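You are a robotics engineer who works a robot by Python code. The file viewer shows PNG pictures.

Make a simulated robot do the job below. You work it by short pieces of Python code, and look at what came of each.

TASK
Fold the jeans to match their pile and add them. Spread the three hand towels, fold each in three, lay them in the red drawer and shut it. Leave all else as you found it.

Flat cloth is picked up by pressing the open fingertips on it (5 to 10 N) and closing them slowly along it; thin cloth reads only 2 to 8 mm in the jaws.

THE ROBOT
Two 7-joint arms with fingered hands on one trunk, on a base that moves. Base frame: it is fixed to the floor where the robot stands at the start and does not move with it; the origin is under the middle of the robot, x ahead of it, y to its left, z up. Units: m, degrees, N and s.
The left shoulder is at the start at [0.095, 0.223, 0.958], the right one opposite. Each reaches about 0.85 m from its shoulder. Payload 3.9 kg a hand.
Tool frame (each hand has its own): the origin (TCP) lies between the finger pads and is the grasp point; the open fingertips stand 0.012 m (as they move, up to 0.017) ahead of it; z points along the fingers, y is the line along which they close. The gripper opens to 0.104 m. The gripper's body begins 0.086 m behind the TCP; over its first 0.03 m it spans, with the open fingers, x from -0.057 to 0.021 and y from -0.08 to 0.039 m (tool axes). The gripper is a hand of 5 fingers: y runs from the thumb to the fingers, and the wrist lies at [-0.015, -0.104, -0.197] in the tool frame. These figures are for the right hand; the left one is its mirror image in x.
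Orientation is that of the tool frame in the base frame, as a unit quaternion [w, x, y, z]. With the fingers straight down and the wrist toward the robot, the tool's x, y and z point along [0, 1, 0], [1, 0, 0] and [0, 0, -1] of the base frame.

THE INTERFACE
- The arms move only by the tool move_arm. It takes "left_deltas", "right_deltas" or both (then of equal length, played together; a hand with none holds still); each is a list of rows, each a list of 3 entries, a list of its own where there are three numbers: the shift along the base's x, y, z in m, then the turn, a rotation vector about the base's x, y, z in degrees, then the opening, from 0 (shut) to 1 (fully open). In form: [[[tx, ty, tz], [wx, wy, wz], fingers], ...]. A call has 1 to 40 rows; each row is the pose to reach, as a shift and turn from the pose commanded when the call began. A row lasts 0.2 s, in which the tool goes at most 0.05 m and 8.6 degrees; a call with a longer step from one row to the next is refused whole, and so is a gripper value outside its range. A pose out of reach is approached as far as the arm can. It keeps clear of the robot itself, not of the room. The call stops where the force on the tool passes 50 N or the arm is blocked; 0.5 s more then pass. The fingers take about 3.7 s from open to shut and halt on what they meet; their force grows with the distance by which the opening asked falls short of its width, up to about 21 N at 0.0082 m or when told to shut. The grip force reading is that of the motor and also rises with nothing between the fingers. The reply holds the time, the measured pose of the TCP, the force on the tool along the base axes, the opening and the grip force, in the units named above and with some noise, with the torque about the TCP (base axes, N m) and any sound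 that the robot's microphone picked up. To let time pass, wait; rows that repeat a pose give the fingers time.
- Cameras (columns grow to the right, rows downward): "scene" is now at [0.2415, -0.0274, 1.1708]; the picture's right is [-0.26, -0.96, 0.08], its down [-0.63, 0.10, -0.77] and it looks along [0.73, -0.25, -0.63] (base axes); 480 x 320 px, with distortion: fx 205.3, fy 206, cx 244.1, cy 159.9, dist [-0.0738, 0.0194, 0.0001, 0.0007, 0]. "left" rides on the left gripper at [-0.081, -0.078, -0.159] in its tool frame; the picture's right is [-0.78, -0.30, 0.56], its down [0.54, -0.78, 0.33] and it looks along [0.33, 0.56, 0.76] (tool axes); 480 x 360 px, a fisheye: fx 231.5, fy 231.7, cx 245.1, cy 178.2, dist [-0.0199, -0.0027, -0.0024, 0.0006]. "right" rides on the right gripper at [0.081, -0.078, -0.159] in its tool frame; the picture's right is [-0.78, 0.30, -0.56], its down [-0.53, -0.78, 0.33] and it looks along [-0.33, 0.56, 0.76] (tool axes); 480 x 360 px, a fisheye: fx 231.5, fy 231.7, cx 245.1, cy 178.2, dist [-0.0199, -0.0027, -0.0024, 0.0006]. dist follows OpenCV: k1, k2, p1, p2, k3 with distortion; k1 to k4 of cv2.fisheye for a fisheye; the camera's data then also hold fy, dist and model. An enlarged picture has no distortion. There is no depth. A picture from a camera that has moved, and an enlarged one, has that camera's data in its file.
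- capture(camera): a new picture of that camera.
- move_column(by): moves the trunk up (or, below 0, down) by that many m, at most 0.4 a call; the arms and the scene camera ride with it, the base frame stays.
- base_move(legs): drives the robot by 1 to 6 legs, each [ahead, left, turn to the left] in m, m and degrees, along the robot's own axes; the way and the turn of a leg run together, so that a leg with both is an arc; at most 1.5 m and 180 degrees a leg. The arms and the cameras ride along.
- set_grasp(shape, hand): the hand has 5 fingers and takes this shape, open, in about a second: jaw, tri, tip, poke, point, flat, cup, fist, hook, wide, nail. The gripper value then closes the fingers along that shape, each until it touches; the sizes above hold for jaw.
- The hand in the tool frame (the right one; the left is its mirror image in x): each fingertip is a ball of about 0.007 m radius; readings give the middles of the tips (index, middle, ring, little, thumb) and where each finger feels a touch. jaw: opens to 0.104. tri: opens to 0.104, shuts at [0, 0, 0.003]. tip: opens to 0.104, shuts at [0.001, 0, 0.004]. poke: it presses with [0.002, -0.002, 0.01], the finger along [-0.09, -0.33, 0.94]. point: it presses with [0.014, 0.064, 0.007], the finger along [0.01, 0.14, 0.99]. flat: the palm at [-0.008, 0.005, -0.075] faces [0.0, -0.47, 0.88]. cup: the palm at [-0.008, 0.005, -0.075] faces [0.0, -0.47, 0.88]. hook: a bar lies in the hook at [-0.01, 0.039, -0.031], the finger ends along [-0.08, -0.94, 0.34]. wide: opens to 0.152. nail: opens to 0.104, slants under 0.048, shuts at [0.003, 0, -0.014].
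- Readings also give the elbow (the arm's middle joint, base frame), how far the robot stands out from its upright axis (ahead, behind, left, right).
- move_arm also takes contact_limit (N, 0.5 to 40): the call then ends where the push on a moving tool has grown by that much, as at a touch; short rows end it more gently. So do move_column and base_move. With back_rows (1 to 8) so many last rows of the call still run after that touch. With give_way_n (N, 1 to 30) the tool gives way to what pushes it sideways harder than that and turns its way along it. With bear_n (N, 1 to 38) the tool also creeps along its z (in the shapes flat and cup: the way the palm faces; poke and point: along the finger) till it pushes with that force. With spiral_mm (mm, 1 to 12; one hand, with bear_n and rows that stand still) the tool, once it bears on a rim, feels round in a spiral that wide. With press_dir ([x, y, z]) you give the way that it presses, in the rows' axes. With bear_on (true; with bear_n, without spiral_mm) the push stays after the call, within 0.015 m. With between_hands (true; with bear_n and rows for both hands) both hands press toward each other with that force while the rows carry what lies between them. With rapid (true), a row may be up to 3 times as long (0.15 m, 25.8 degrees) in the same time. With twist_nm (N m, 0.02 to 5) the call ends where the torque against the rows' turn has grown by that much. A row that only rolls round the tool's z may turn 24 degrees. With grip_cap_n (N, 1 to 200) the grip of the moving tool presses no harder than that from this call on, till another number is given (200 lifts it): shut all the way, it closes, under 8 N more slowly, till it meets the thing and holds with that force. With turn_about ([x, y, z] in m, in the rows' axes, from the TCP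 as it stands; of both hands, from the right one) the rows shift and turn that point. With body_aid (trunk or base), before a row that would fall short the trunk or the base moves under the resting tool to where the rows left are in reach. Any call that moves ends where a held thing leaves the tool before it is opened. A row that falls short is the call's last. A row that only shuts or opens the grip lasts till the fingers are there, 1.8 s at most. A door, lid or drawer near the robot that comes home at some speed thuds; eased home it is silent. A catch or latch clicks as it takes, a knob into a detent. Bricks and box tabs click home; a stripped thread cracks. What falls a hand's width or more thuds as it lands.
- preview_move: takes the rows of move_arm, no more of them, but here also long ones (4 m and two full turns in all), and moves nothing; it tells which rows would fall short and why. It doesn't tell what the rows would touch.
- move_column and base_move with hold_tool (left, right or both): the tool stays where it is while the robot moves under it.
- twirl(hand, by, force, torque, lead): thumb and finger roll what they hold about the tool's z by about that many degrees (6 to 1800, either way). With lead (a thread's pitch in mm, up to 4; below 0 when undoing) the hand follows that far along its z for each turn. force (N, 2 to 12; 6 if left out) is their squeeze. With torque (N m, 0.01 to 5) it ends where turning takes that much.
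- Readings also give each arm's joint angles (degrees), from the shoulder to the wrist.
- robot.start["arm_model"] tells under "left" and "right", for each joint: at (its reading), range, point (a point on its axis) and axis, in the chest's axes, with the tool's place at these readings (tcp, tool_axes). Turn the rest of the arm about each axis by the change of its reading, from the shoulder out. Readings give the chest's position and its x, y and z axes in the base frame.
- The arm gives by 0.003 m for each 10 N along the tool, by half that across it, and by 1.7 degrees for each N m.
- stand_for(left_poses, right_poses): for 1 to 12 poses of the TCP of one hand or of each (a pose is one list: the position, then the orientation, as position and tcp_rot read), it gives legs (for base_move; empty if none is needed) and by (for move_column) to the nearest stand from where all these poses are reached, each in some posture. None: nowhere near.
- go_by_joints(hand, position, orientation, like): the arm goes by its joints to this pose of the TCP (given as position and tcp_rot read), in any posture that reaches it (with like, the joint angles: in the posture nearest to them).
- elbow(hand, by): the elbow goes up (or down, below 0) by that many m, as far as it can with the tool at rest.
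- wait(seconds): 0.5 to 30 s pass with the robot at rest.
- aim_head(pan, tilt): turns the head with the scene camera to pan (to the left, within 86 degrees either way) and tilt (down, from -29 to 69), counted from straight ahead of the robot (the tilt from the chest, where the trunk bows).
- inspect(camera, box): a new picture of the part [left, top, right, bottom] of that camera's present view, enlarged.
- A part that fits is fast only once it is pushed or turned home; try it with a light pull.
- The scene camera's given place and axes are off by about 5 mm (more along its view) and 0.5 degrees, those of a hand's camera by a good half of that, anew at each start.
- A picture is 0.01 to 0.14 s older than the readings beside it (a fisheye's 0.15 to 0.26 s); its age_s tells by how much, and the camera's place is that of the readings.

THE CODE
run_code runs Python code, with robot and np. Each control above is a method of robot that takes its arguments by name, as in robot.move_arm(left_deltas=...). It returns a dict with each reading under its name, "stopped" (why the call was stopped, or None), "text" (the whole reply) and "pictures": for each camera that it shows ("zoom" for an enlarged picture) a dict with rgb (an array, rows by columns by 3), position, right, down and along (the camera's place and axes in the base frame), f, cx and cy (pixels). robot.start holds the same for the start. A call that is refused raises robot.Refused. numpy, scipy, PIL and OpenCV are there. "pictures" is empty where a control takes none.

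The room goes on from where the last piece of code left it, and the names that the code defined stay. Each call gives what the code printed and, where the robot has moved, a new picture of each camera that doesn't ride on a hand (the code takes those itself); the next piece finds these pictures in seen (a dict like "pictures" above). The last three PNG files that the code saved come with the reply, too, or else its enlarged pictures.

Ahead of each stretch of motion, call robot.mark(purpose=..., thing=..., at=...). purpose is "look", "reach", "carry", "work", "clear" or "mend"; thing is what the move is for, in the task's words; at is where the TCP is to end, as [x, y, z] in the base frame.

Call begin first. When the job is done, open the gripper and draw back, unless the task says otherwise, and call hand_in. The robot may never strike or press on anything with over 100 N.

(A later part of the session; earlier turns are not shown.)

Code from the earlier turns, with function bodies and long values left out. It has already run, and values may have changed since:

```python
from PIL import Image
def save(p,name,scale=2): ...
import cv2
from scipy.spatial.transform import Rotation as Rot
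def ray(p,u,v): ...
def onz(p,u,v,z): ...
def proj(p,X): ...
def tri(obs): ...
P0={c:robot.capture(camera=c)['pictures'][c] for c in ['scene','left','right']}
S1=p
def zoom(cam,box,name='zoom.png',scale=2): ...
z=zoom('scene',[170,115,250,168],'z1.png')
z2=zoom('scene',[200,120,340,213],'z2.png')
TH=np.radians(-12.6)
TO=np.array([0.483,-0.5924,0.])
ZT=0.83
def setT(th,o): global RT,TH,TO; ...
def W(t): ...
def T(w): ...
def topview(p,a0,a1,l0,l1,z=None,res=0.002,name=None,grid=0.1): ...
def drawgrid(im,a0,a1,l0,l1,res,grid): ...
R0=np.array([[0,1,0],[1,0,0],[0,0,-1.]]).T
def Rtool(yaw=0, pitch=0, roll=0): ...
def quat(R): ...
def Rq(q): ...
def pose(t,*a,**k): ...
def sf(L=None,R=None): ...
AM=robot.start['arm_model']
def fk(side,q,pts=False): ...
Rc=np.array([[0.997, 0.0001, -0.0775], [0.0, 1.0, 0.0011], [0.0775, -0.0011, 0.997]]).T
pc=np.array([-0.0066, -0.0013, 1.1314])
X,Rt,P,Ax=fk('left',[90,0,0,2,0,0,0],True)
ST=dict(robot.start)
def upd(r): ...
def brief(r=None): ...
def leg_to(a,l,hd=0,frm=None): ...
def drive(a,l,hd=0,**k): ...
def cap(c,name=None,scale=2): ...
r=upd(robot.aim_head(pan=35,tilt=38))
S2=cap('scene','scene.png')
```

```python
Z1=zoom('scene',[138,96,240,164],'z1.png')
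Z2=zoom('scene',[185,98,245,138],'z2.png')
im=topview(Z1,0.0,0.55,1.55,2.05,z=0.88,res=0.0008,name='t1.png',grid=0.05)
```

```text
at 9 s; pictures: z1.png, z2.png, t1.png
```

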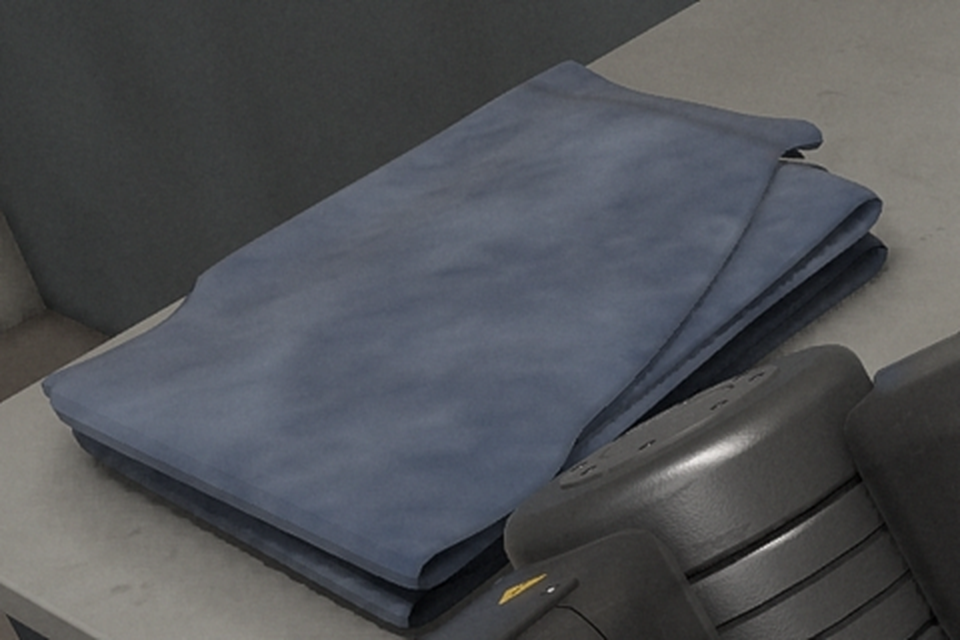

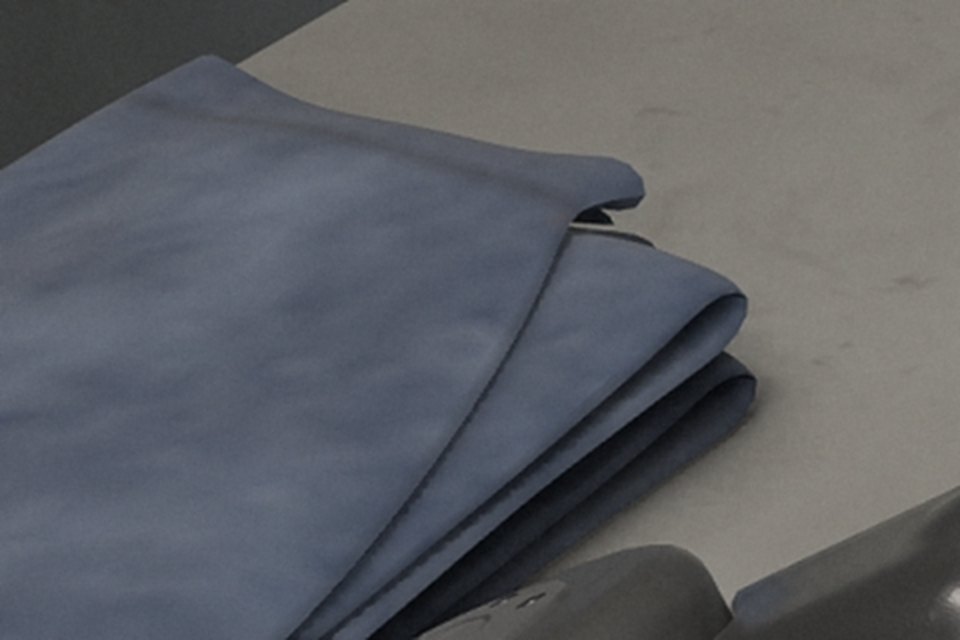

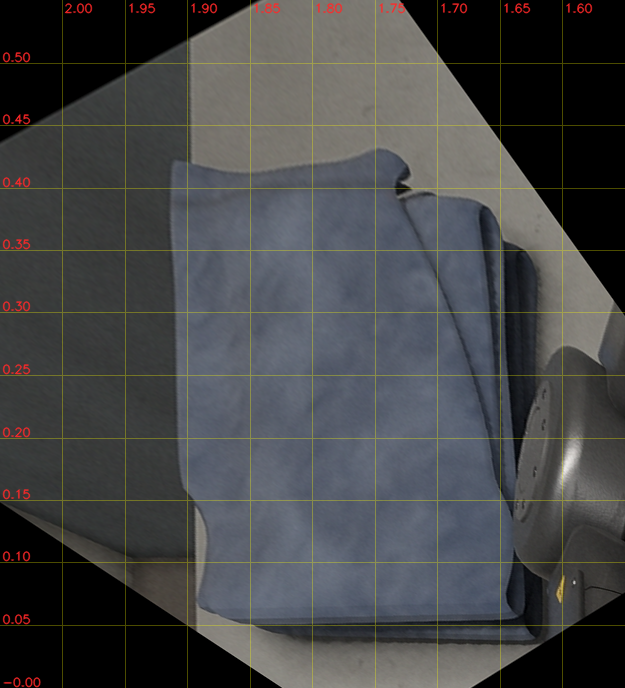

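```python
for n,a,b in [('FL top',(588,183),(572,61)),('NL top',(123,327),(45,380)),('NR bot',(330,495),(410,625)),('NR topfold',(338,445),(420,578)),('FR fold',(783,283),(882,205)),('FR fold low',(788,322),(887,252)),('waist R',(757,235),(822,135))]:
    X,e=tri([(z,a[0]/2,a[1]/2),(Z1,b[0]/2,b[1]/2)]); print(n,T(X),np.round(e,4))
X,e=tri([(S1,337/2,297/2),(S2,245/2,297/2)]);print('table NL',T(X),e)
X,e=tri([(S1,485/2,250/2),(S2,455/2,173/2)]);print('table FL',T(X),e)
from scipy.optimize import least_squares
def chest_model(zc):
    # from samples (z, x, pitch)
    zs=[0.9692,1.1314]; xs=[0.0557,-0.0104]; ps=[17.65,4.45]
    f=(zc-zs[0])/(zs[1]-zs[0]); return np.array([xs[0]+f*(xs[1]-xs[0]),0,zc]), Rot.from_euler('y',ps[0]+f*(ps[1]-ps[0]),degrees=True).as_matrix()
def ik(side,Xc,Rc_,q0,w=0.002):
    rg=np.array(AM[side]['range'])
    def f(q):
        X,R=fk(side,q); return np.r_[(X-Xc)*100,Rot.from_matrix(R@Rc_.T).as_rotvec()*20,w*(q-q0)]
    s=least_squares(f,np.clip(q0,rg[:,0]+3,rg[:,1]-3),bounds=(rg[:,0]+2,rg[:,1]-2))
    X,R=fk(side,s.x); return s.x,np.linalg.norm(X-Xc),np.degrees(np.linalg.norm(Rot.from_matrix(R@Rc_.T).as_rotvec()))
def ikT(side,t,R,base,zc,q0=None):
    pc,Rc=chest_model(zc); Rb=Rot.from_euler('z',TH+np.radians(base[2] if len(base)>2 else 0)).as_matrix()
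    pcw=W([base[0],base[1],0])+Rb@pc; Rcw=Rb@Rc
    if q0 is None: q0=np.array([77,18,-54,95,39,-101,54.]) if side=='left' else np.array([77,18,54,95,39,-101,54.])
    q,e,er=ik(side,Rcw.T@(W(t)-pcw),Rcw.T@R,np.array(q0,float))
    X,Rt,P,Ax=fk(side,q,True)
    return np.round(q),round(e,3),round(er,1),np.round(T(Rcw@P[3]+pcw),2)
for base in [(-0.25,1.08),(-0.2,1.08),(-0.15,1.08)]:
  for zc in [1.05,0.97,0.92]:
    print(base,zc,ikT('left',[0.57,1.45,0.84],Rtool(10),base,zc),ikT('right',[0.61,0.68,0.84],Rtool(-10),base,zc))
```

```text
FL top [0.4437 1.9327 0.8656] [0.0013 0.0013]
NL top [0.0738 1.9037 0.8715] [0.0014 0.0014]
NR bot [0.076  1.6777 0.8272] [0.0015 0.0015]
NR topfold [0.0747 1.657  0.8637] [0.0015 0.0015]
FR fold [0.4124 1.6822 0.8578] [0.0008 0.0008]
FR fold low [0.4122 1.6809 0.8312] [0.0018 0.0018]
waist R [0.4437 1.7452 0.8673] [0.0014 0.0014]
table NL [0.0039 1.9762 0.8232] [0.004600355779285232, 0.0046003557792852505]
table FL [0.7561 1.9816 0.8264] [0.0007660390401049234, 0.000766039040104938]
(-0.25, 1.08) 1.05 (array([ 97.,  15., -47.,   7.,  46., -49.,   2.]), np.float64(0.021), np.float64(5.4), array([0.13, 1.37, 1.03])) (array([ 95.,  13.,  10.,   7.,  -6., -43.,  -5.]), np.float64(0.048), np.float64(11.5), array([0.13, 0.78, 1.03]))
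(-0.25, 1.08) 0.97 (array([112.,  15., -47.,   7.,  46., -61.,   0.]), np.float64(0.006), np.float64(1.8), array([0.16, 1.38, 1.  ])) (array([109.,  14.,   6.,   7.,  -3., -54.,  -5.]), np.float64(0.03), np.float64(8.3), array([0.16, 0.78, 0.99]))
(-0.25, 1.08) 0.92 (array([121.,  16., -47.,   8.,  46., -68.,  -0.]), np.float64(0.001), np.float64(0.4), array([0.17, 1.38, 0.97])) (array([119.,  15.,   5.,   7.,  -4., -60.,  -5.]), np.float64(0.023), np.float64(6.8), array([0.17, 0.77, 0.97]))
(-0.2, 1.08) 1.05 (array([ 91.,  23., -47.,  28.,  46., -62.,   9.]), np.float64(0.0), np.float64(0.0), array([0.16, 1.42, 1.  ])) (array([ 96.,  15.,   8.,   7.,  -3., -50.,  -6.]), np.float64(0.019), np.float64(5.2), array([0.18, 0.77, 1.03]))
(-0.2, 1.08) 0.97 (array([ 99.,  30., -45.,  46.,  45., -77.,  15.]), np.float64(0.0), np.float64(0.0), array([0.18, 1.46, 0.93])) (array([111.,  15.,   7.,   7.,  -4., -62.,  -7.]), np.float64(0.005), np.float64(1.6), array([0.2 , 0.77, 1.  ]))
(-0.2, 1.08) 0.92 (array([107.,  32., -43.,  51.,  45., -84.,  15.]), np.float64(0.0), np.float64(0.0), array([0.2 , 1.47, 0.9 ])) (array([119.,  16.,   6.,   9.,  -4., -70.,  -7.]), np.float64(0.001), np.float64(0.2), array([0.22, 0.77, 0.97]))
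(-0.15, 1.08) 1.05 (array([ 81.,  35., -46.,  57.,  45., -72.,  21.]), np.float64(0.0), np.float64(0.0), array([0.17, 1.48, 0.96])) (array([ 86.,  16.,   5.,  29.,   4., -68.,  -7.]), np.float64(0.0), np.float64(0.0), array([0.22, 0.77, 0.98]))
(-0.15, 1.08) 0.97 (array([ 92.,  39., -42.,  67.,  46., -84.,  22.]), np.float64(0.0), np.float64(0.0), array([0.2, 1.5, 0.9])) (array([ 92.,  18.,   0.,  46.,   8., -85.,  -4.]), np.float64(0.0), np.float64(0.0), array([0.25, 0.75, 0.9 ]))
(-0.15, 1.08) 0.92 (array([100.,  40., -39.,  70.,  46., -92.,  22.]), np.float64(0.0), np.float64(0.0), array([0.22, 1.5 , 0.87])) (array([ 99.,  20.,  -1.,  51.,  10., -92.,  -4.]), np.float64(0.0), np.float64(0.0), array([0.27, 0.75, 0.86]))
at 9 s; pictures: none, as the robot has not moved
```

```python
ZT=0.825
def mosaic(ps,a0,a1,l0,l1,z=None,res=0.0015,name=None,grid=0.1):
    z=ZT if z is None else z
    aa=np.arange(a1,a0,-res); ll=np.arange(l1,l0,-res)
    A,L=np.meshgrid(aa,ll,indexing='ij')
    X=np.stack([A.ravel(),L.ravel(),np.full(A.size,z)],1)@RT.T+TO
    out=np.zeros(A.shape+(3,),np.uint8)
    for p in ps:
        uv=np.nan_to_num(proj(p,X),nan=-10).astype(np.float32)
        H,Wd=p['rgb'].shape[:2]
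        ok=((uv[:,0]>1)&(uv[:,0]<Wd-2)&(uv[:,1]>1)&(uv[:,1]<H-2)).reshape(A.shape)
        im=cv2.remap(p['rgb'],uv[:,0].reshape(A.shape),uv[:,1].reshape(A.shape),cv2.INTER_CUBIC)
        out[ok]=im[ok]
    if grid: drawgrid(out,a0,a1,l0,l1,res,grid)
    if name: Image.fromarray(out).save(name)
    return out
def zp(box,cam='scene'): return robot.inspect(camera=cam,box=[int(round(b)) for b in box])['pictures']['zoom']
mosaic([z2],0,0.8,0.9,1.8,z=0.828,name='t1.png',res=0.001,grid=0.05)
mosaic([S2,zp([220,100,400,220]),zp([300,110,480,230]),zp([300,200,480,320])],-0.05,0.8,0.7,1.8,z=0.828,name='t2.png',res=0.001,grid=0.05)
pl=cap('left');pr=cap('right')
mosaic([pr],-0.05,0.8,0.3,1.4,z=0.828,name='t3.png',res=0.001,grid=0.05)
```

```text
at 9 s; pictures: t1.png, t2.png, t3.png
```

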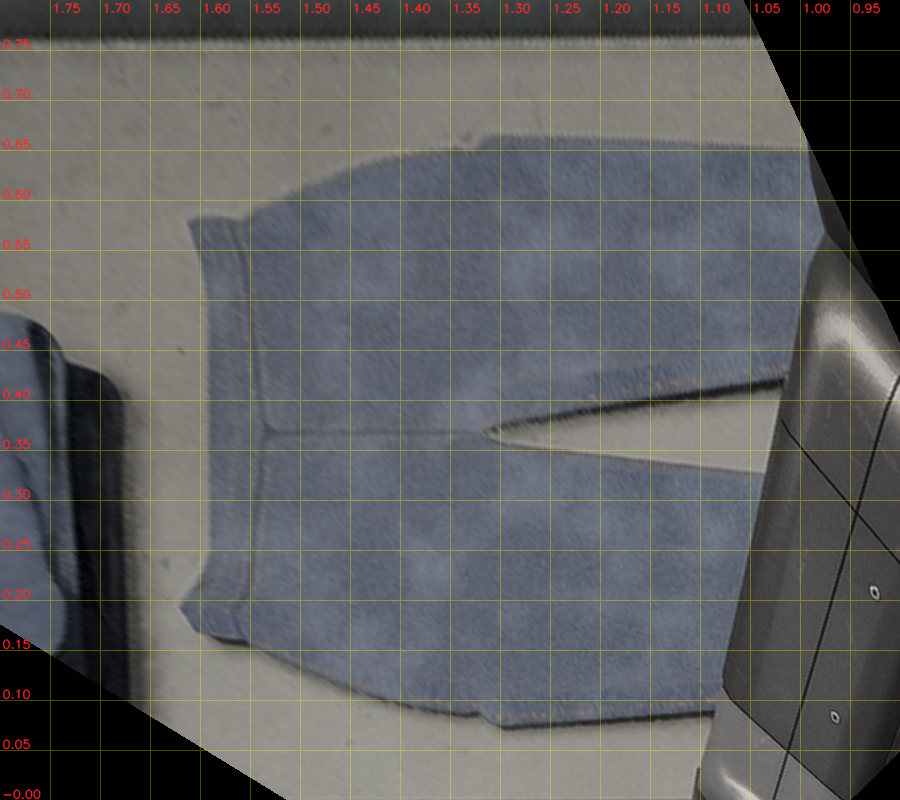

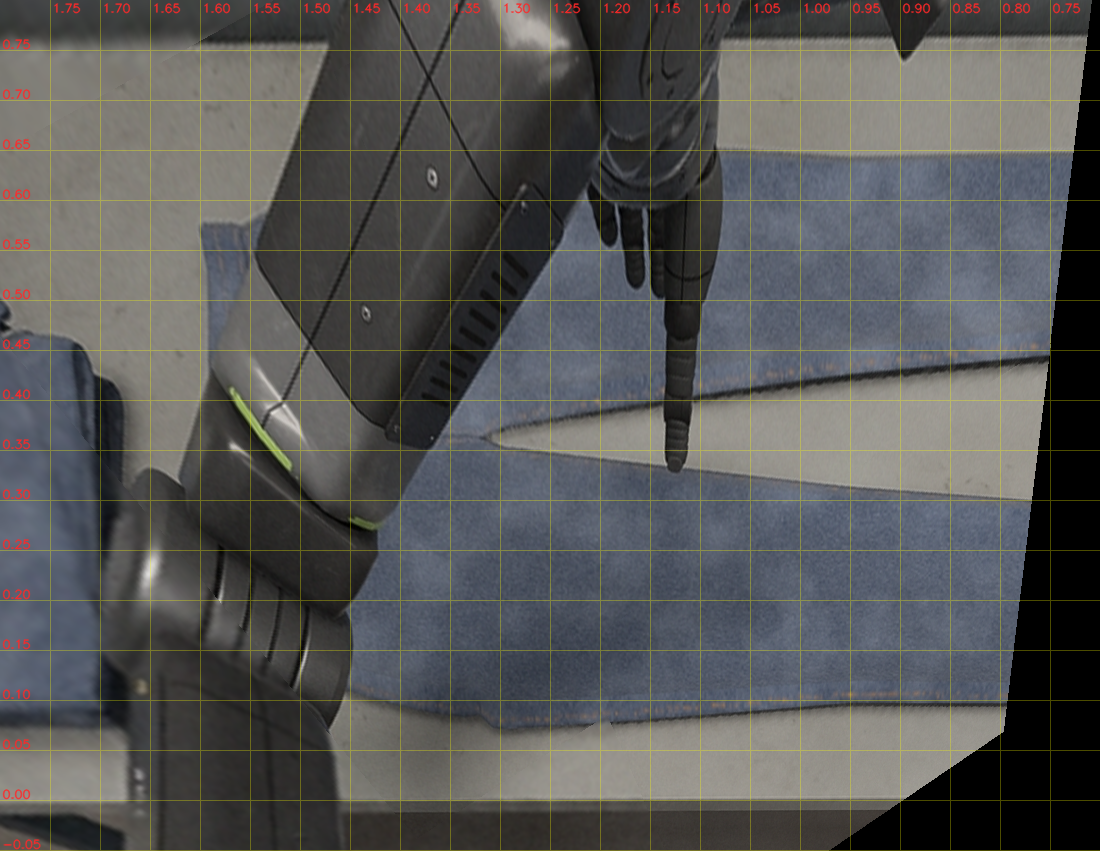

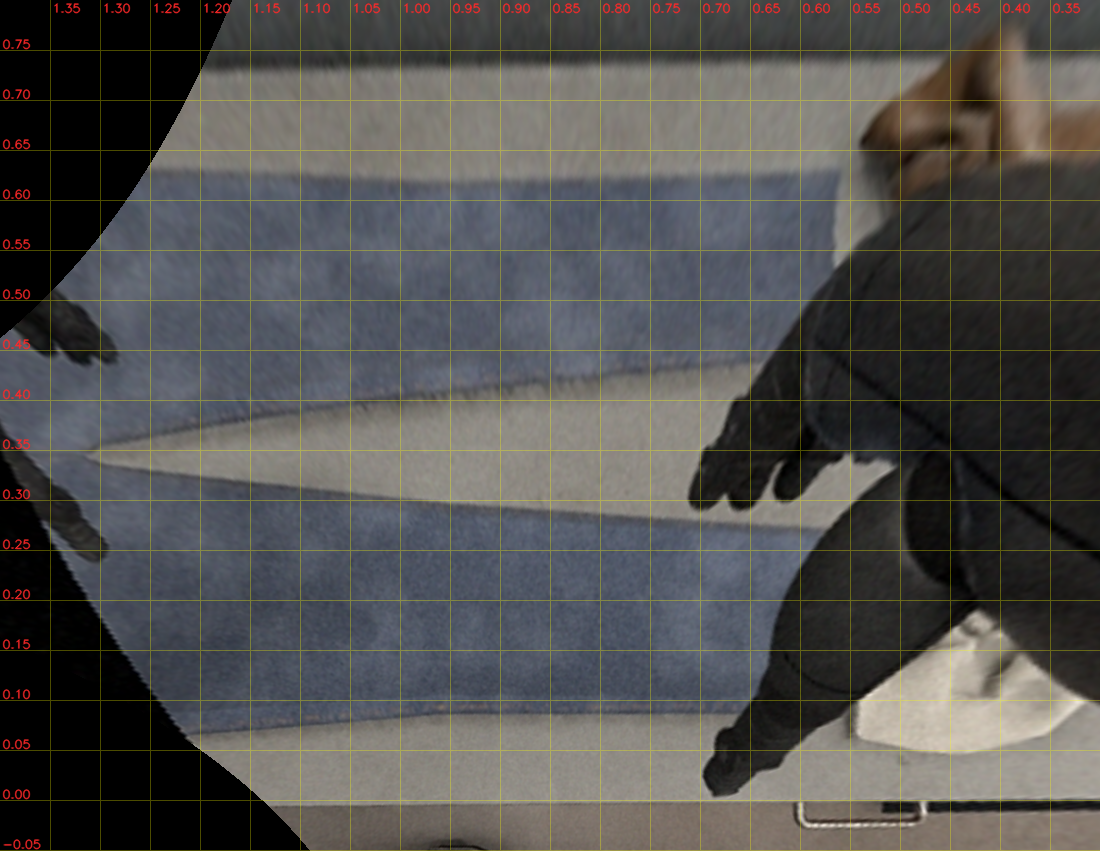

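```python
from scipy.spatial.transform import Slerp
OPEN={'left':1.0,'right':1.0}
def cur(h): return T(ST[h+'_position']),Rq(ST[h+'_tcp_rot'])
def mkrows(paths,step=0.04,ang=7.5,nmin=None):
    hs=list(paths); n=len(paths[hs[0]]); st={h:cur(h) for h in hs}
    rows={h:[] for h in hs}; prev={h:(st[h][0],st[h][1],OPEN[h]) for h in hs}
    for i in range(n):
        nx={};m=1
        for h in hs:
            w=list(paths[h][i])+[None]*3
            p=prev[h][0] if w[0] is None else np.array(w[0],float); R=prev[h][1] if w[1] is None else w[1]; o=prev[h][2] if w[2] is None else w[2]
            nx[h]=(p,R,o); s=step[i] if isinstance(step,(list,tuple)) else step
            m=max(m,int(np.ceil(np.linalg.norm(p-prev[h][0])/s-1e-6)),int(np.ceil(np.degrees(Rot.from_matrix(R@prev[h][1].T).magnitude())/ang-1e-6)))
        if nmin: m=max(m,nmin[i])
        for h in hs:
            rv=Rot.from_matrix(nx[h][1]@prev[h][1].T).as_rotvec()
            for k in range(1,m+1):
                f=k/m; p=prev[h][0]*(1-f)+nx[h][0]*f; R=Rot.from_rotvec(rv*f).as_matrix()@prev[h][1]; o=prev[h][2]*(1-f)+nx[h][2]*f
                rows[h].append([[float(x) for x in RT@(p-st[h][0])],[float(x) for x in Rot.from_matrix(R@st[h][1].T).as_rotvec(degrees=True)],float(np.clip(o,0,1))])
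        prev=nx
    return rows,prev
def mv(L=None,R=None,step=0.04,ang=7.5,nmin=None,preview=False,quiet=False,**kw):
    paths={}
    if L: paths['left']=L
    if R: paths['right']=R
    rows,end=mkrows(paths,step,ang,nmin)
    args={h+'_deltas':rows[h] for h in rows}
    n=len(list(rows.values())[0])
    if preview:
        r=robot.preview_move(**args); print(n,'rows:',r['text']); return r
    assert n<=40,n
    r=upd(robot.move_arm(**args,**kw))
    for h in rows: OPEN[h]=end[h][2]
    if not quiet: brief(r)
    return r
def col(by,**k):
    r=upd(robot.move_column(by=by,**k)); brief(r); return r
def head(pan,tilt): return upd(robot.aim_head(pan=pan,tilt=tilt))
def mark(purpose,thing,t): robot.mark(purpose=purpose,thing=thing,at=[round(float(x),3) for x in W(t)])
mv(L=[([0.33,1.47,1.05],Rtool(5),0.6)],R=[([0.35,0.68,1.05],Rtool(-5),0.6)],preview=True)
```

```text
10 rows: every row is in reach
left fingertips at the last pose, as now bent (base frame): [[1.182, 0.758, 1.048], [1.185, 0.775, 1.047], [1.188, 0.792, 1.051], [1.187, 0.807, 1.07], [1.066, 0.78, 1.049]]
right fingertips at the last pose, as now bent (base frame): [[1.029, -0.015, 1.048], [1.025, -0.032, 1.047], [1.02, -0.048, 1.051], [1.013, -0.062, 1.071], [0.916, 0.014, 1.049]]
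at 9 s; pictures: scene
```

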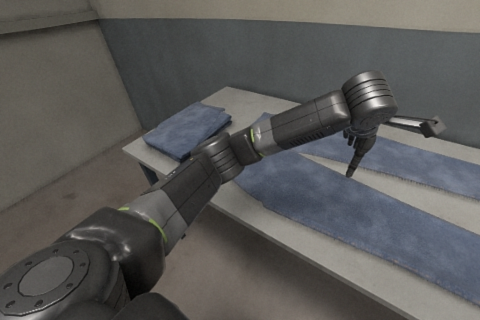

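```python
mark('reach','jeans',[0.33,1.47,0.93])
mv(L=[([0.33,1.47,1.06],Rtool(5),0.6)],R=[([0.35,0.68,1.06],Rtool(-5),0.6)])
col(-0.13)
head(0,50)
S3=cap('scene','scene.png')
print(T(S3['position']))
```

```text
t=12.7 stop=None
 left T=[0.33  1.471 1.061] z=[ 0.  0. -1.] y=[1.   0.09 0.  ] F=[-0.2 -0.  -0.1] w=0.0635 g=0.0 elbowT=[-0.05  1.48  1.12] q=[89, 36, -42, 51, 49, -82, 8]
 right T=[0.349 0.681 1.061] z=[ 0. -0. -1.] y=[ 1.   -0.09  0.  ] F=[ 0.  -0.1  0. ] w=0.0619 g=0.1 elbowT=[-0.06  0.68  1.23] q=[-62, 146, 60, 39, 109, -57, 8]
 base T=[-0.358  1.079] hd=-0.3 chest=[-0.36   1.076  1.132] trunk=[-0.247, 0.145]
 left joints allow a turn about the tool's z of: [30.0, -70.0] | right joints allow a turn about the tool's z of: [20.0, -10.0]
t=14.9 stop=None
 left T=[0.328 1.472 0.933] z=[ 0.  0. -1.] y=[1.   0.09 0.  ] F=[0.1 0.1 0. ] w=0.0635 g=0.0 elbowT=[-0.01  1.49  0.93] q=[89, 36, -21, 69, 38, -98, 7]
 right T=[0.348 0.681 0.933] z=[ 0. -0. -1.] y=[ 1.   -0.09  0.  ] F=[ 0.3 -0.3 -0.5] w=0.0619 g=0.0 elbowT=[-0.06  0.64  1.11] q=[-40, 136, 53, 62, 104, -56, 19]
 base T=[-0.358  1.079] hd=-0.3 chest=[-0.306  1.076  0.992] trunk=[-0.117, 0.275]
[-0.1541  1.0754  1.1622]
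at 16 s; pictures: scene, scene.png
```

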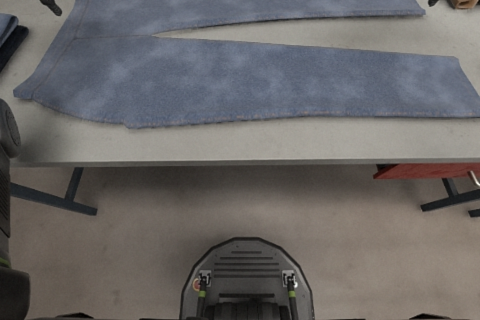

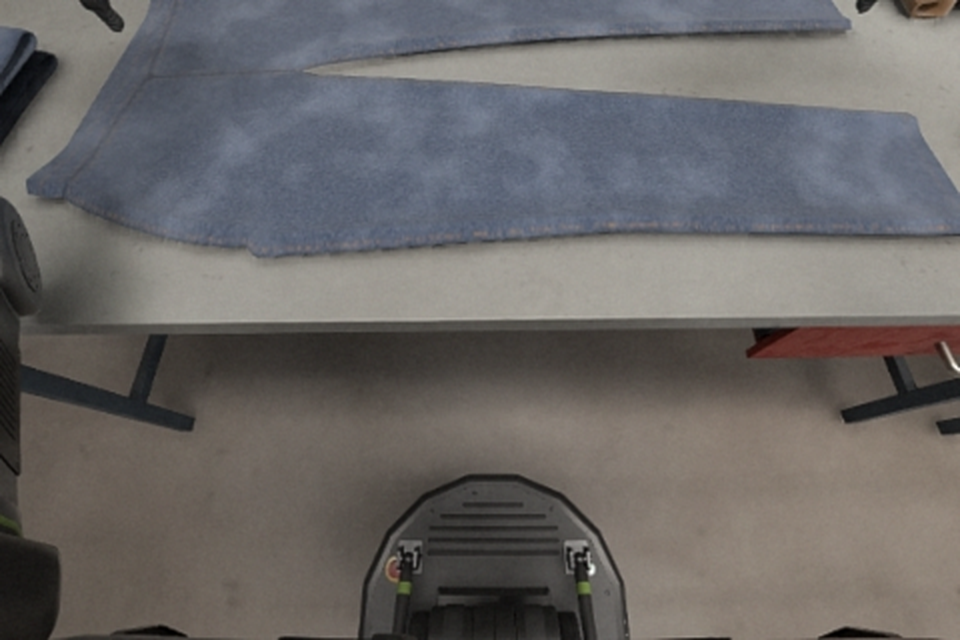

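```python
q=[89,36,-42,51,49,-82,8]
print(fk('left',q),fk('right',q))
d=-0.178
mv(L=[([0.585+d,1.47,0.84],Rtool(5)),([0.44+d,1.47,1.0],Rtool(5,15)),([0.13-0.02,1.47,0.86],Rtool(5,30))],R=[([0.61+d,0.68,0.84],Rtool(-5)),([0.44+d,0.68,1.01],Rtool(-5,15)),([0.11-0.02,0.68,0.86],Rtool(-5,30))],preview=True)
mosaic([S3],-0.05,0.6,0.45,1.8,z=0.828,name='t2.png',res=0.0011,grid=0.05)
zoom('scene',[380,60,480,127],'z1.png')
```

```text
(array([ 0.6922,  0.4022, -0.0138]), array([[-0.0999,  0.9898,  0.101 ],
       [ 0.995 ,  0.1003,  0.0005],
       [-0.0096,  0.1006, -0.9948]])) (array([ 0.692 , -0.4005, -0.013 ]), array([[ 0.1005,  0.9898,  0.1011],
       [ 0.9949, -0.1007, -0.0027],
       [ 0.0075,  0.1009, -0.9948]]))
17 rows: right hand would fall short: row 4 (row 4: joint 1, 2 at its end (1 is at the shoulder); short by 0.018 m and 0.0 degrees; another posture of the arm reaches the last pose; with body_aid the robot looks for a place from which the rows are in reach)
left fingertips at the last pose, as now bent (base frame): [[0.944, 0.808, 0.876], [0.948, 0.825, 0.876], [0.948, 0.841, 0.88], [0.945, 0.856, 0.891], [0.879, 0.822, 0.838]]
right fingertips at the last pose, as now bent (base frame): [[0.754, 0.046, 0.876], [0.749, 0.03, 0.876], [0.743, 0.015, 0.88], [0.731, 0.003, 0.888], [0.688, 0.061, 0.838]]
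at 16 s; pictures: scene, t2.png, z1.png
```

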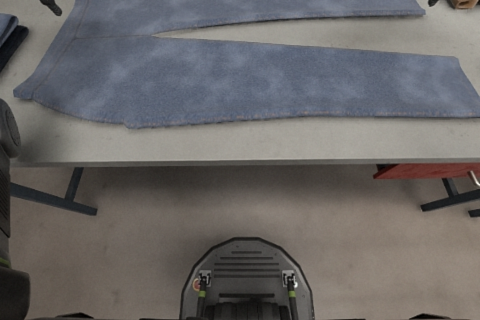

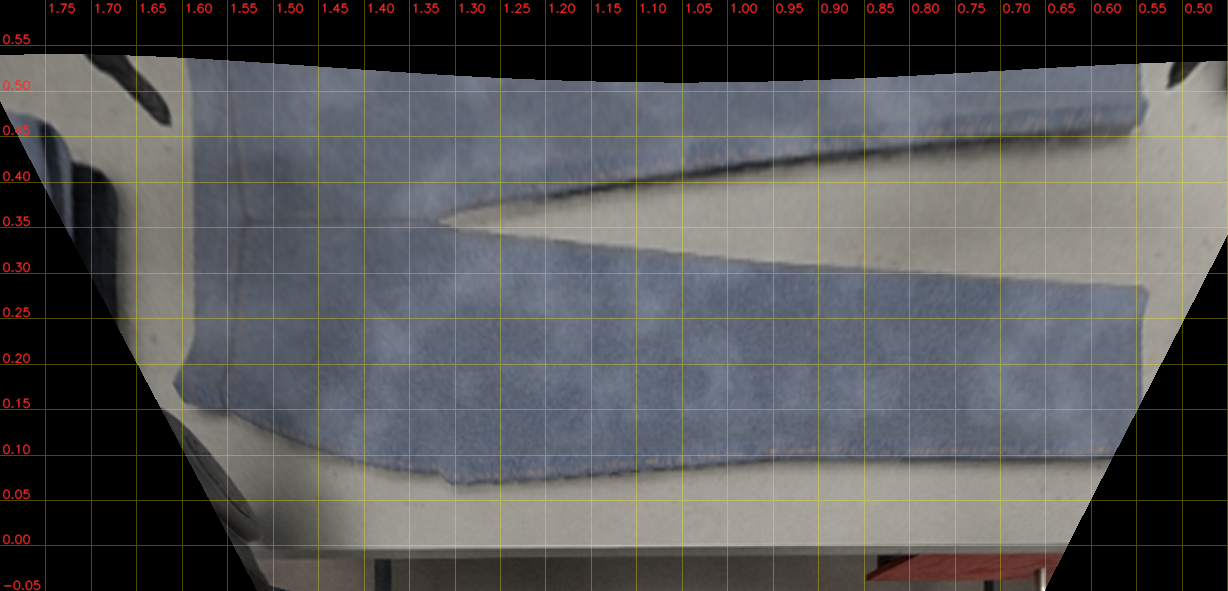

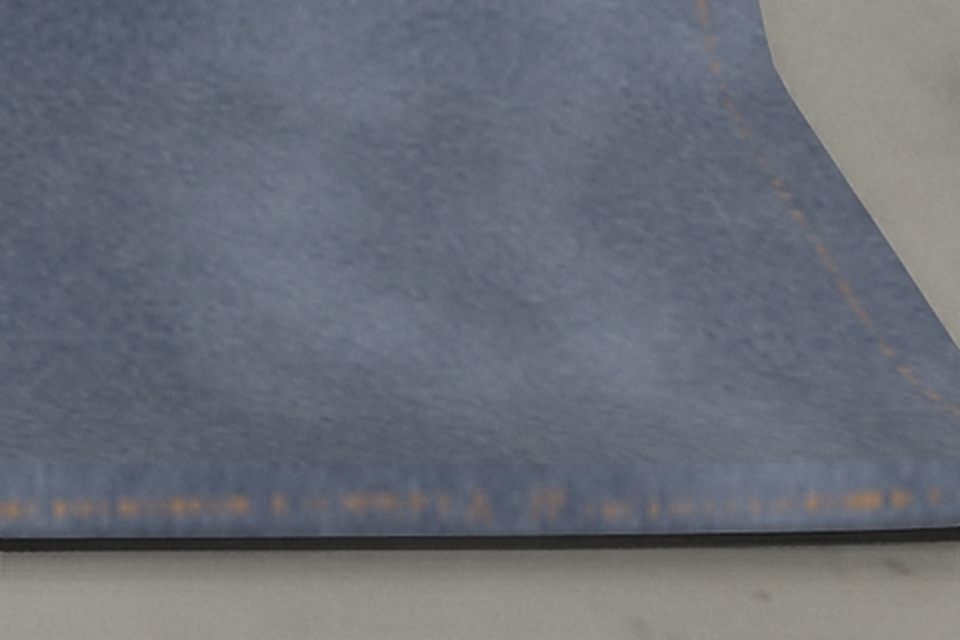

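```python
def chest():
    return np.array(ST['chest position']),np.array(ST['chest axes']).T
def fkT(side,q):
    pc,Rc=chest(); X,R,P,A=fk(side,q,True); return T(Rc@X+pc),Rc@R,np.array([T(Rc@p+pc) for p in P])
def ikN(side,t,R,q0,elbz=None,dbase=(0,0,0)):
    rg=np.array(AM[side]['range']); t=np.array(t,float)-np.array(dbase)
    def f(q):
        X,Rr,P=fkT(side,q); e=[] if elbz is None else [(P[3][2]-elbz)*3]
        return np.r_[(X-t)*100,Rot.from_matrix(Rr@R.T).as_rotvec()*20,0.001*(q-q0),e]
    s=least_squares(f,np.clip(q0,rg[:,0]+3,rg[:,1]-3),bounds=(rg[:,0]+2,rg[:,1]-2))
    X,Rr,P=fkT(side,s.x); return s.x,round(float(np.linalg.norm(X-t)),4),round(float(np.degrees(Rot.from_matrix(Rr@R.T).magnitude())),1),np.round(P[3]+np.array(dbase),3)
q0=np.array(ST['right_joint angles'])
for ez in [0.95,1.0,1.05,1.1]:
    q,e,er,el=ikN('right',[0.38,0.68,0.96],Rtool(-5),np.array([100,40,-60,60,50,-90,8.]),ez); print(ez,np.round(q),e,er,el)
    for f in np.linspace(0,1,7):
        X,R,P=fkT('right',q0*(1-f)+q*f); print('   ',np.round(X,2),np.round(P[3],2),np.round(P[5],2))
```

```text
0.95 [101.  22.  -9.  44.  19. -93.  -6.] 0.0 0.0 [0.036 0.732 0.98 ]
    [0.35 0.68 0.93] [-0.06  0.64  1.11] [0.24 0.68 1.13]
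    [0.23 0.43 1.03] [-0.17  0.57  1.11] [0.1  0.49 1.21]
    [0.09 0.29 0.98] [-0.25  0.53  1.04] [-0.02  0.37  1.16]
    [0.06 0.27 0.84] [-0.24  0.53  0.93] [-0.04  0.32  1.04]
    [0.15 0.36 0.75] [-0.16  0.57  0.87] [0.05 0.36 0.95]
    [0.29 0.51 0.79] [-0.04  0.64  0.89] [0.2  0.49 0.99]
    [0.38 0.68 0.96] [0.04 0.73 0.98] [0.27 0.67 1.16]
1.0 [106.  32. -40.  44.  47. -86.   4.] 0.0 0.0 [0.015 0.69  1.002]
    [0.35 0.68 0.93] [-0.06  0.64  1.11] [0.24 0.68 1.13]
    [0.23 0.44 1.02] [-0.17  0.57  1.12] [0.11 0.5  1.2 ]
    [0.1  0.31 0.97] [-0.24  0.53  1.05] [-0.01  0.37  1.15]
    [0.08 0.3  0.84] [-0.24  0.53  0.96] [-0.03  0.33  1.03]
    [0.17 0.39 0.76] [-0.17  0.55  0.9 ] [0.07 0.37 0.96]
    [0.3  0.53 0.8 ] [-0.06  0.61  0.91] [0.21 0.5  1.  ]
    [0.38 0.68 0.96] [0.01 0.69 1.  ] [0.27 0.67 1.16]
1.05 [118.  38. -76.  44.  75. -76.  10.] 0.0 0.0 [-0.007  0.666  1.046]
    [0.35 0.68 0.93] [-0.06  0.64  1.11] [0.24 0.68 1.13]
    [0.23 0.44 1.01] [-0.17  0.57  1.12] [0.11 0.49 1.19]
    [0.1  0.32 0.95] [-0.25  0.54  1.06] [-0.01  0.37  1.13]
    [0.09 0.32 0.81] [-0.24  0.53  0.97] [-0.02  0.33  1.01]
    [0.19 0.43 0.75] [-0.17  0.55  0.92] [0.09 0.39 0.94]
    [0.31 0.57 0.8 ] [-0.07  0.6   0.95] [0.22 0.52 1.  ]
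    [0.38 0.68 0.96] [-0.01  0.67  1.05] [0.27 0.67 1.16]
1.1 [ 131.   38. -110.   44.  100.  -65.   11.] 0.0 0.0 [-0.021  0.668  1.091]
    [0.35 0.68 0.93] [-0.06  0.64  1.11] [0.24 0.68 1.13]
    [0.22 0.43 1.  ] [-0.18  0.57  1.13] [0.11 0.48 1.18]
    [0.1  0.32 0.91] [-0.25  0.53  1.06] [-0.01  0.35  1.1 ]
    [0.1  0.35 0.77] [-0.24  0.53  0.97] [-0.01  0.34  0.97]
    [0.21 0.48 0.72] [-0.16  0.55  0.93] [0.11 0.41 0.91]
    [0.32 0.61 0.79] [-0.06  0.6   0.97] [0.24 0.54 0.98]
    [0.38 0.68 0.96] [-0.02  0.67  1.09] [0.27 0.67 1.16]
at 16 s; pictures: none, as the robot has not moved
```

```python
mark('reach','jeans',[0.38,0.68,1.0])
mv(R=[([0.33,0.68,1.03],None)],quiet=True)
q,e,er,el=ikN('right',[0.38,0.68,1.0],Rtool(-5),np.array([118,38,-76,44,75,-76,10.]),1.06); print(q,e,er,el)
try:
    r=upd(robot.go_by_joints(hand='right',position=[float(x) for x in W([0.38,0.68,1.0])],orientation=quat(Rtool(-5)),like=[float(x) for x in q])); brief(r)
except robot.Refused as ex: print('refused',ex)
```

```text
[120.0633  32.9068 -67.1267  35.8189  67.9874 -80.9629   5.0127] 0.0 0.0 [0.004 0.69  1.062]
t=23.7 stop=None
 left T=[0.329 1.471 0.931] z=[ 0.  0. -1.] y=[1.   0.09 0.  ] F=[ 0.1 -0.1 -0.2] w=0.0635 g=0.1 elbowT=[-0.    1.49  0.93] q=[89, 36, -21, 69, 38, -98, 7]
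 right T=[0.38 0.68 1.  ] z=[ 0.  0. -1.] y=[ 1.   -0.09  0.  ] F=[ 0.1  0.1 -0.1] w=0.0621 g=0.1 elbowT=[0.   0.69 1.06] q=[119, 33, -65, 37, 66, -82, 5]
 base T=[-0.358  1.079] hd=-0.3 chest=[-0.304  1.076  0.992] trunk=[-0.117, 0.275]
at 24 s; pictures: scene
```

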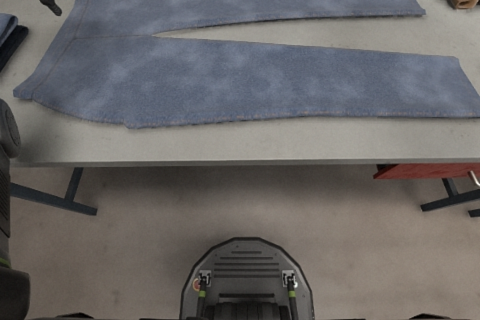

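```python
mark('reach','jeans',[0.51,1.47,0.93])
r=upd(robot.elbow(hand='left',by=0.09)); brief(r)
drive(-0.18,1.075)
head(0,25)
S4=cap('scene','scene.png'); pl=cap('left','left.png'); pr=cap('right','right.png')
```

```text
t=25.5 stop=None
 left T=[0.33  1.472 0.931] z=[ 0.  0. -1.] y=[1.   0.09 0.  ] F=[ 0.2 -0.1 -0.3] w=0.0635 g=0.0 elbowT=[-0.05  1.54  1.01] q=[112, 51, -72, 69, 72, -78, 21]
 right T=[0.38 0.68 1.  ] z=[-0. -0. -1.] y=[ 1.   -0.09 -0.  ] F=[ 0.1 -0.1  0.1] w=0.0621 g=0.0 elbowT=[0.   0.69 1.06] q=[119, 33, -65, 37, 66, -81, 5]
 base T=[-0.358  1.079] hd=-0.3 chest=[-0.304  1.076  0.992] trunk=[-0.117, 0.275]
t=27.8 stop=None
 left T=[0.505 1.472 0.931] z=[ 0.  0. -1.] y=[1.   0.09 0.  ] F=[ 0.5  0.  -0.5] w=0.0635 g=0.1 elbowT=[0.12 1.54 1.01] q=[112, 51, -72, 69, 72, -78, 21]
 right T=[0.561 0.681 1.   ] z=[ 0.  0. -1.] y=[ 1.   -0.08  0.  ] F=[-0.2 -0.1 -0.1] w=0.0621 g=0.1 elbowT=[0.18 0.68 1.06] q=[119, 33, -65, 37, 66, -81, 5]
 base T=[-0.175  1.072] hd=0.3 chest=[-0.126  1.073  0.992] trunk=[-0.117, 0.274]
at 29 s; pictures: scene, scene.png, left.png, right.png
```

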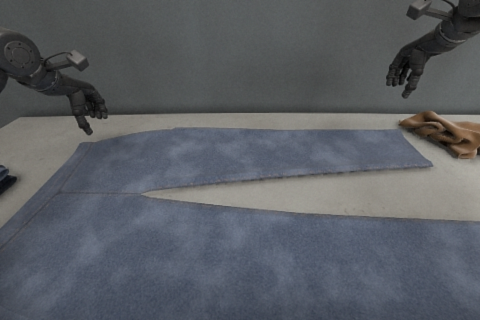

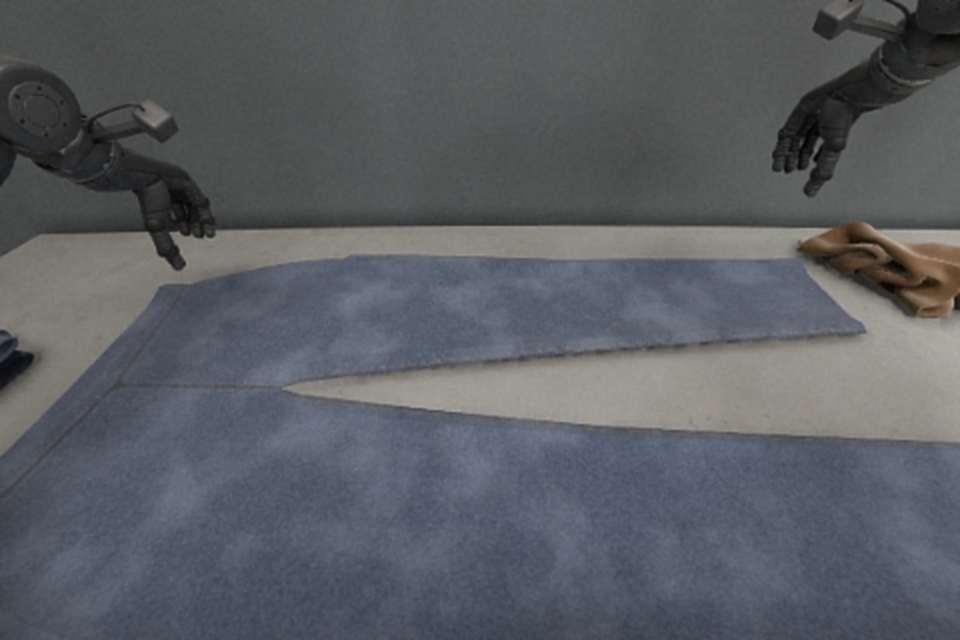

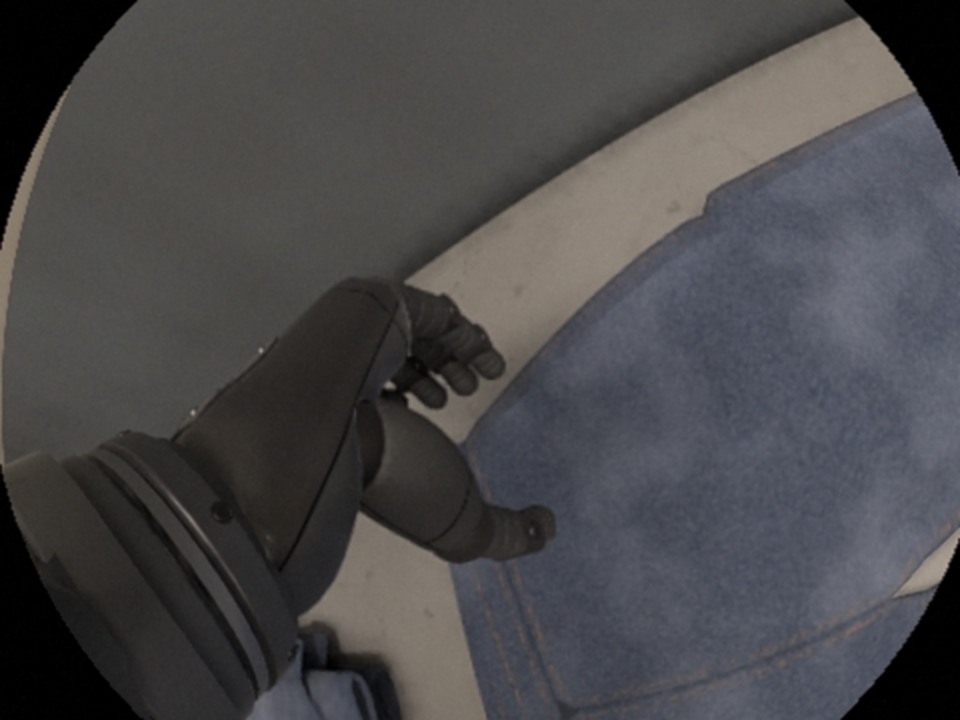

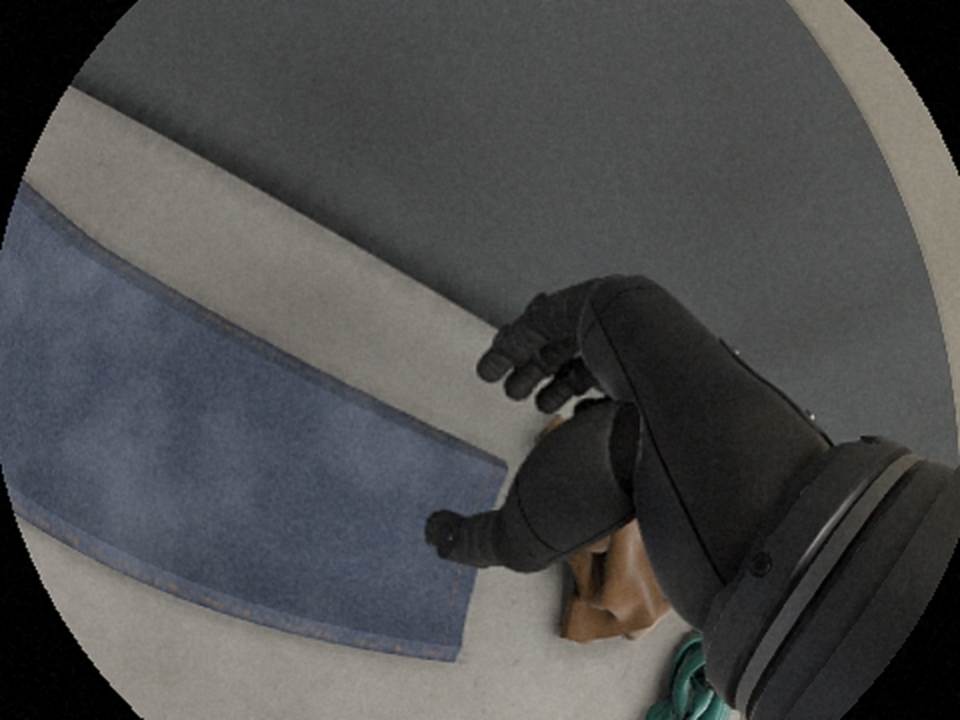

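```python
a=mosaic([pl],0.3,0.8,1.15,1.7,z=0.828,res=0.001,grid=0.05); b=mosaic([pr],0.3,0.8,0.4,0.95,z=0.828,res=0.001,grid=0.05)
Image.fromarray(np.hstack([a,b])).save('t1.png')
for n,o in [('notch',[(S4,352/2,256/2),(pl,712/2,192/2)]),('hem far',[(S4,802/2,260/2),(pr,505/2,464/2)]),('hem in',[(S4,866/2,332/2),(pr,456/2,661/2)]),('crotch',[(S4,283/2,388/2),(pl,895/2,597/2),(S3,305/2,72/2)]),('fly',[(S4,120/2,385/2),(pl,565/2,712/2),(S3,152/2,77/2)])]:
    X,e=tri(o); print(n,T(X),np.round(e,4))
mv(L=[([0.58,1.48,0.84],Rtool(10))],R=[([0.615,0.66,0.84],Rtool(-5))],preview=True)
print(ikN('right',[0.615,0.66,0.835],Rtool(-5),np.array(ST['right_joint angles'])),ikN('left',[0.58,1.48,0.835],Rtool(10),np.array(ST['left_joint angles'])))
```

```text
notch [0.6489 1.3109 0.8228] [0.0029 0.0029]
hem far [0.616  0.5622 0.844 ] [0.0079 0.0079]
hem in [0.4465 0.5605 0.8353] [0.0028 0.0028]
crotch [0.3609 1.3214 0.8208] [0.0016 0.006  0.0044]
fly [0.36   1.5294 0.8244] [0.0015 0.0028 0.0014]
5 rows: every row is in reach
left fingertips at the last pose, as now bent (base frame): [[1.409, 0.718, 0.837], [1.411, 0.734, 0.837], [1.412, 0.75, 0.841], [1.414, 0.765, 0.853], [1.332, 0.727, 0.838]]
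right fingertips at the last pose, as now bent (base frame): [[1.265, -0.088, 0.836], [1.26, -0.105, 0.836], [1.256, -0.12, 0.84], [1.25, -0.134, 0.851], [1.19, -0.071, 0.837]]
(array([108.2867,  21.466 , -62.8299,   7.4782,  69.0908, -59.7046,
       -11.188 ]), 0.0005, 0.1, array([0.221, 0.748, 1.008])) (array([104.5059,  39.0989, -74.9658,  46.4469,  68.6366, -64.5158,
        17.6998]), 0.0, 0.0, array([0.176, 1.489, 0.983]))
at 29 s; pictures: scene, t1.png
```

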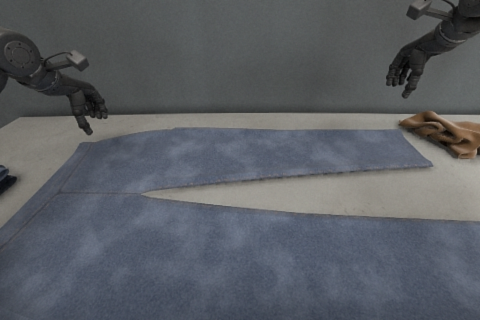

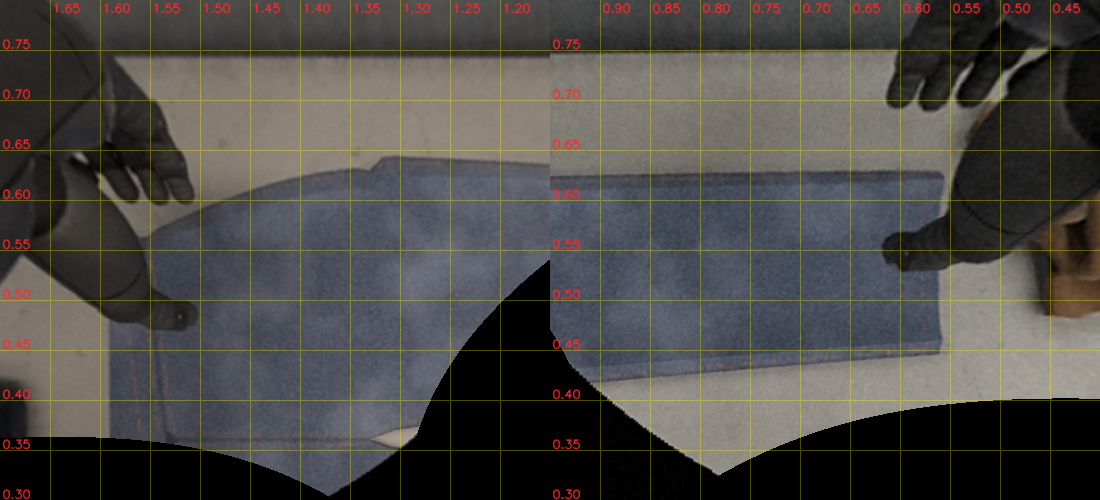

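```python
mark('reach','jeans',[0.568,1.47,0.838])
mv(L=[([0.56,1.47,0.88],Rtool(15)),([0.568,1.47,0.847],None)],R=[([0.595,0.66,0.88],Rtool(-3)),([0.597,0.66,0.847],None)],step=[0.04,0.02])
mv(L=[(None,)],R=[(None,)],nmin=[6],bear_n=7)
print(ST['text'])
pl=cap('left','left.png'); pr=cap('right','right.png')
```

```text
t=30.8 stop=None
 left T=[0.568 1.47  0.847] z=[-0. -0. -1.] y=[ 0.97  0.26 -0.  ] F=[-0.1  0.2  0. ] w=0.0635 g=0.0 elbowT=[0.17 1.5  0.99] q=[104, 41, -74, 54, 64, -69, 28]
 right T=[0.598 0.659 0.847] z=[ 0.  0. -1.] y=[ 1.   -0.05  0.  ] F=[ 0.2 -0.2  0. ] w=0.0621 g=0.0 elbowT=[0.19 0.69 0.98] q=[103, 33, -61, 32, 65, -66, 0]
 base T=[-0.175  1.072] hd=0.3 chest=[-0.126  1.073  0.992] trunk=[-0.117, 0.274]
 left joints allow a turn about the tool's z of: [40.0, -60.0] | right joints allow a turn about the tool's z of: [50.0, -10.0]
t=32.4 stop=None
 left T=[0.568 1.47  0.833] z=[-0. -0. -1.] y=[ 0.97  0.26 -0.  ] F=[ 0.3 -0.1  6.3] w=0.0631 g=0.1 elbowT=[0.17 1.5  0.98] q=[103, 41, -74, 54, 63, -67, 28]
 right T=[0.597 0.66  0.832] z=[ 0.  0. -1.] y=[ 1.   -0.05  0.  ] F=[ 0.8 -0.1  4.8] w=0.0617 g=0.0 elbowT=[0.19 0.68 0.98] q=[101, 33, -61, 33, 65, -65, 0]
 base T=[-0.175  1.072] hd=0.3 chest=[-0.127  1.073  0.993] trunk=[-0.117, 0.274]
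 left joints allow a turn about the tool's z of: [40.0, -60.0] | right joints allow a turn about the tool's z of: [50.0, -10.0]
time: 32.4
left_position: [1.3579, 0.718, 0.8328]
left_tcp_rot: [0.0, 0.693, 0.721, -0.002]
left_force: [0.3, -0.2, 6.3]
left_mean force: [0.2, -0.09, 0.93]
left_torque: [-0.05, 0.28, 0.02]
left_width: 0.0631
left_gripper_force: 0.1
left_shape: jaw
left_fingertips: [[-0.0057, 0.0373, 0.0043], [0.0113, 0.0389, 0.0042], [0.0272, 0.0389, -0.0003], [0.0422, 0.0415, -0.0125], [0.0007, -0.0393, 0.0028]]
left_joint angles: [103.2, 41.6, -74.2, 54.6, 63.5, -67.7, 28.3]
left_elbow: [0.972, 0.835, 0.979]
right_position: [1.2092, -0.0786, 0.8321]
right_tcp_rot: [0.0, 0.797, 0.604, 0.001]
right_force: [0.8, -0.3, 4.8]
right_mean force: [0.26, -0.13, 0.99]
right_torque: [0.07, 0.18, 0.0]
right_width: 0.0617
right_gripper_force: 0.0
right_shape: jaw
right_fingertips: [[0.0061, 0.0383, 0.0044], [-0.0112, 0.0377, 0.0044], [-0.0268, 0.0388, 0.0], [-0.042, 0.0371, -0.0115], [-0.0005, -0.038, 0.0031]]
right_joint angles: [101.9, 33.4, -61.3, 33.5, 65.7, -65.0, 0.1]
right_elbow: [0.82, 0.034, 0.976]
left joints allow a turn about the tool's z of: [40.0, -60.0]
right joints allow a turn about the tool's z of: [50.0, -10.0]
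trunk travel left (down, up): [-0.117, 0.274]
robot x, y, heading: [0.5459, 0.4921, -12.3]
stands out: [0.84, 0.44, 0.5, 0.48]
chest position: [0.5927, 0.4821, 0.9929]
chest axes: [[0.9415, -0.2081, -0.2651], [0.2158, 0.9764, 0.0], [0.2589, -0.0572, 0.9642]]
head pan, tilt: [0.0, 25.1]
at 32 s; pictures: scene, left.png, right.png
```

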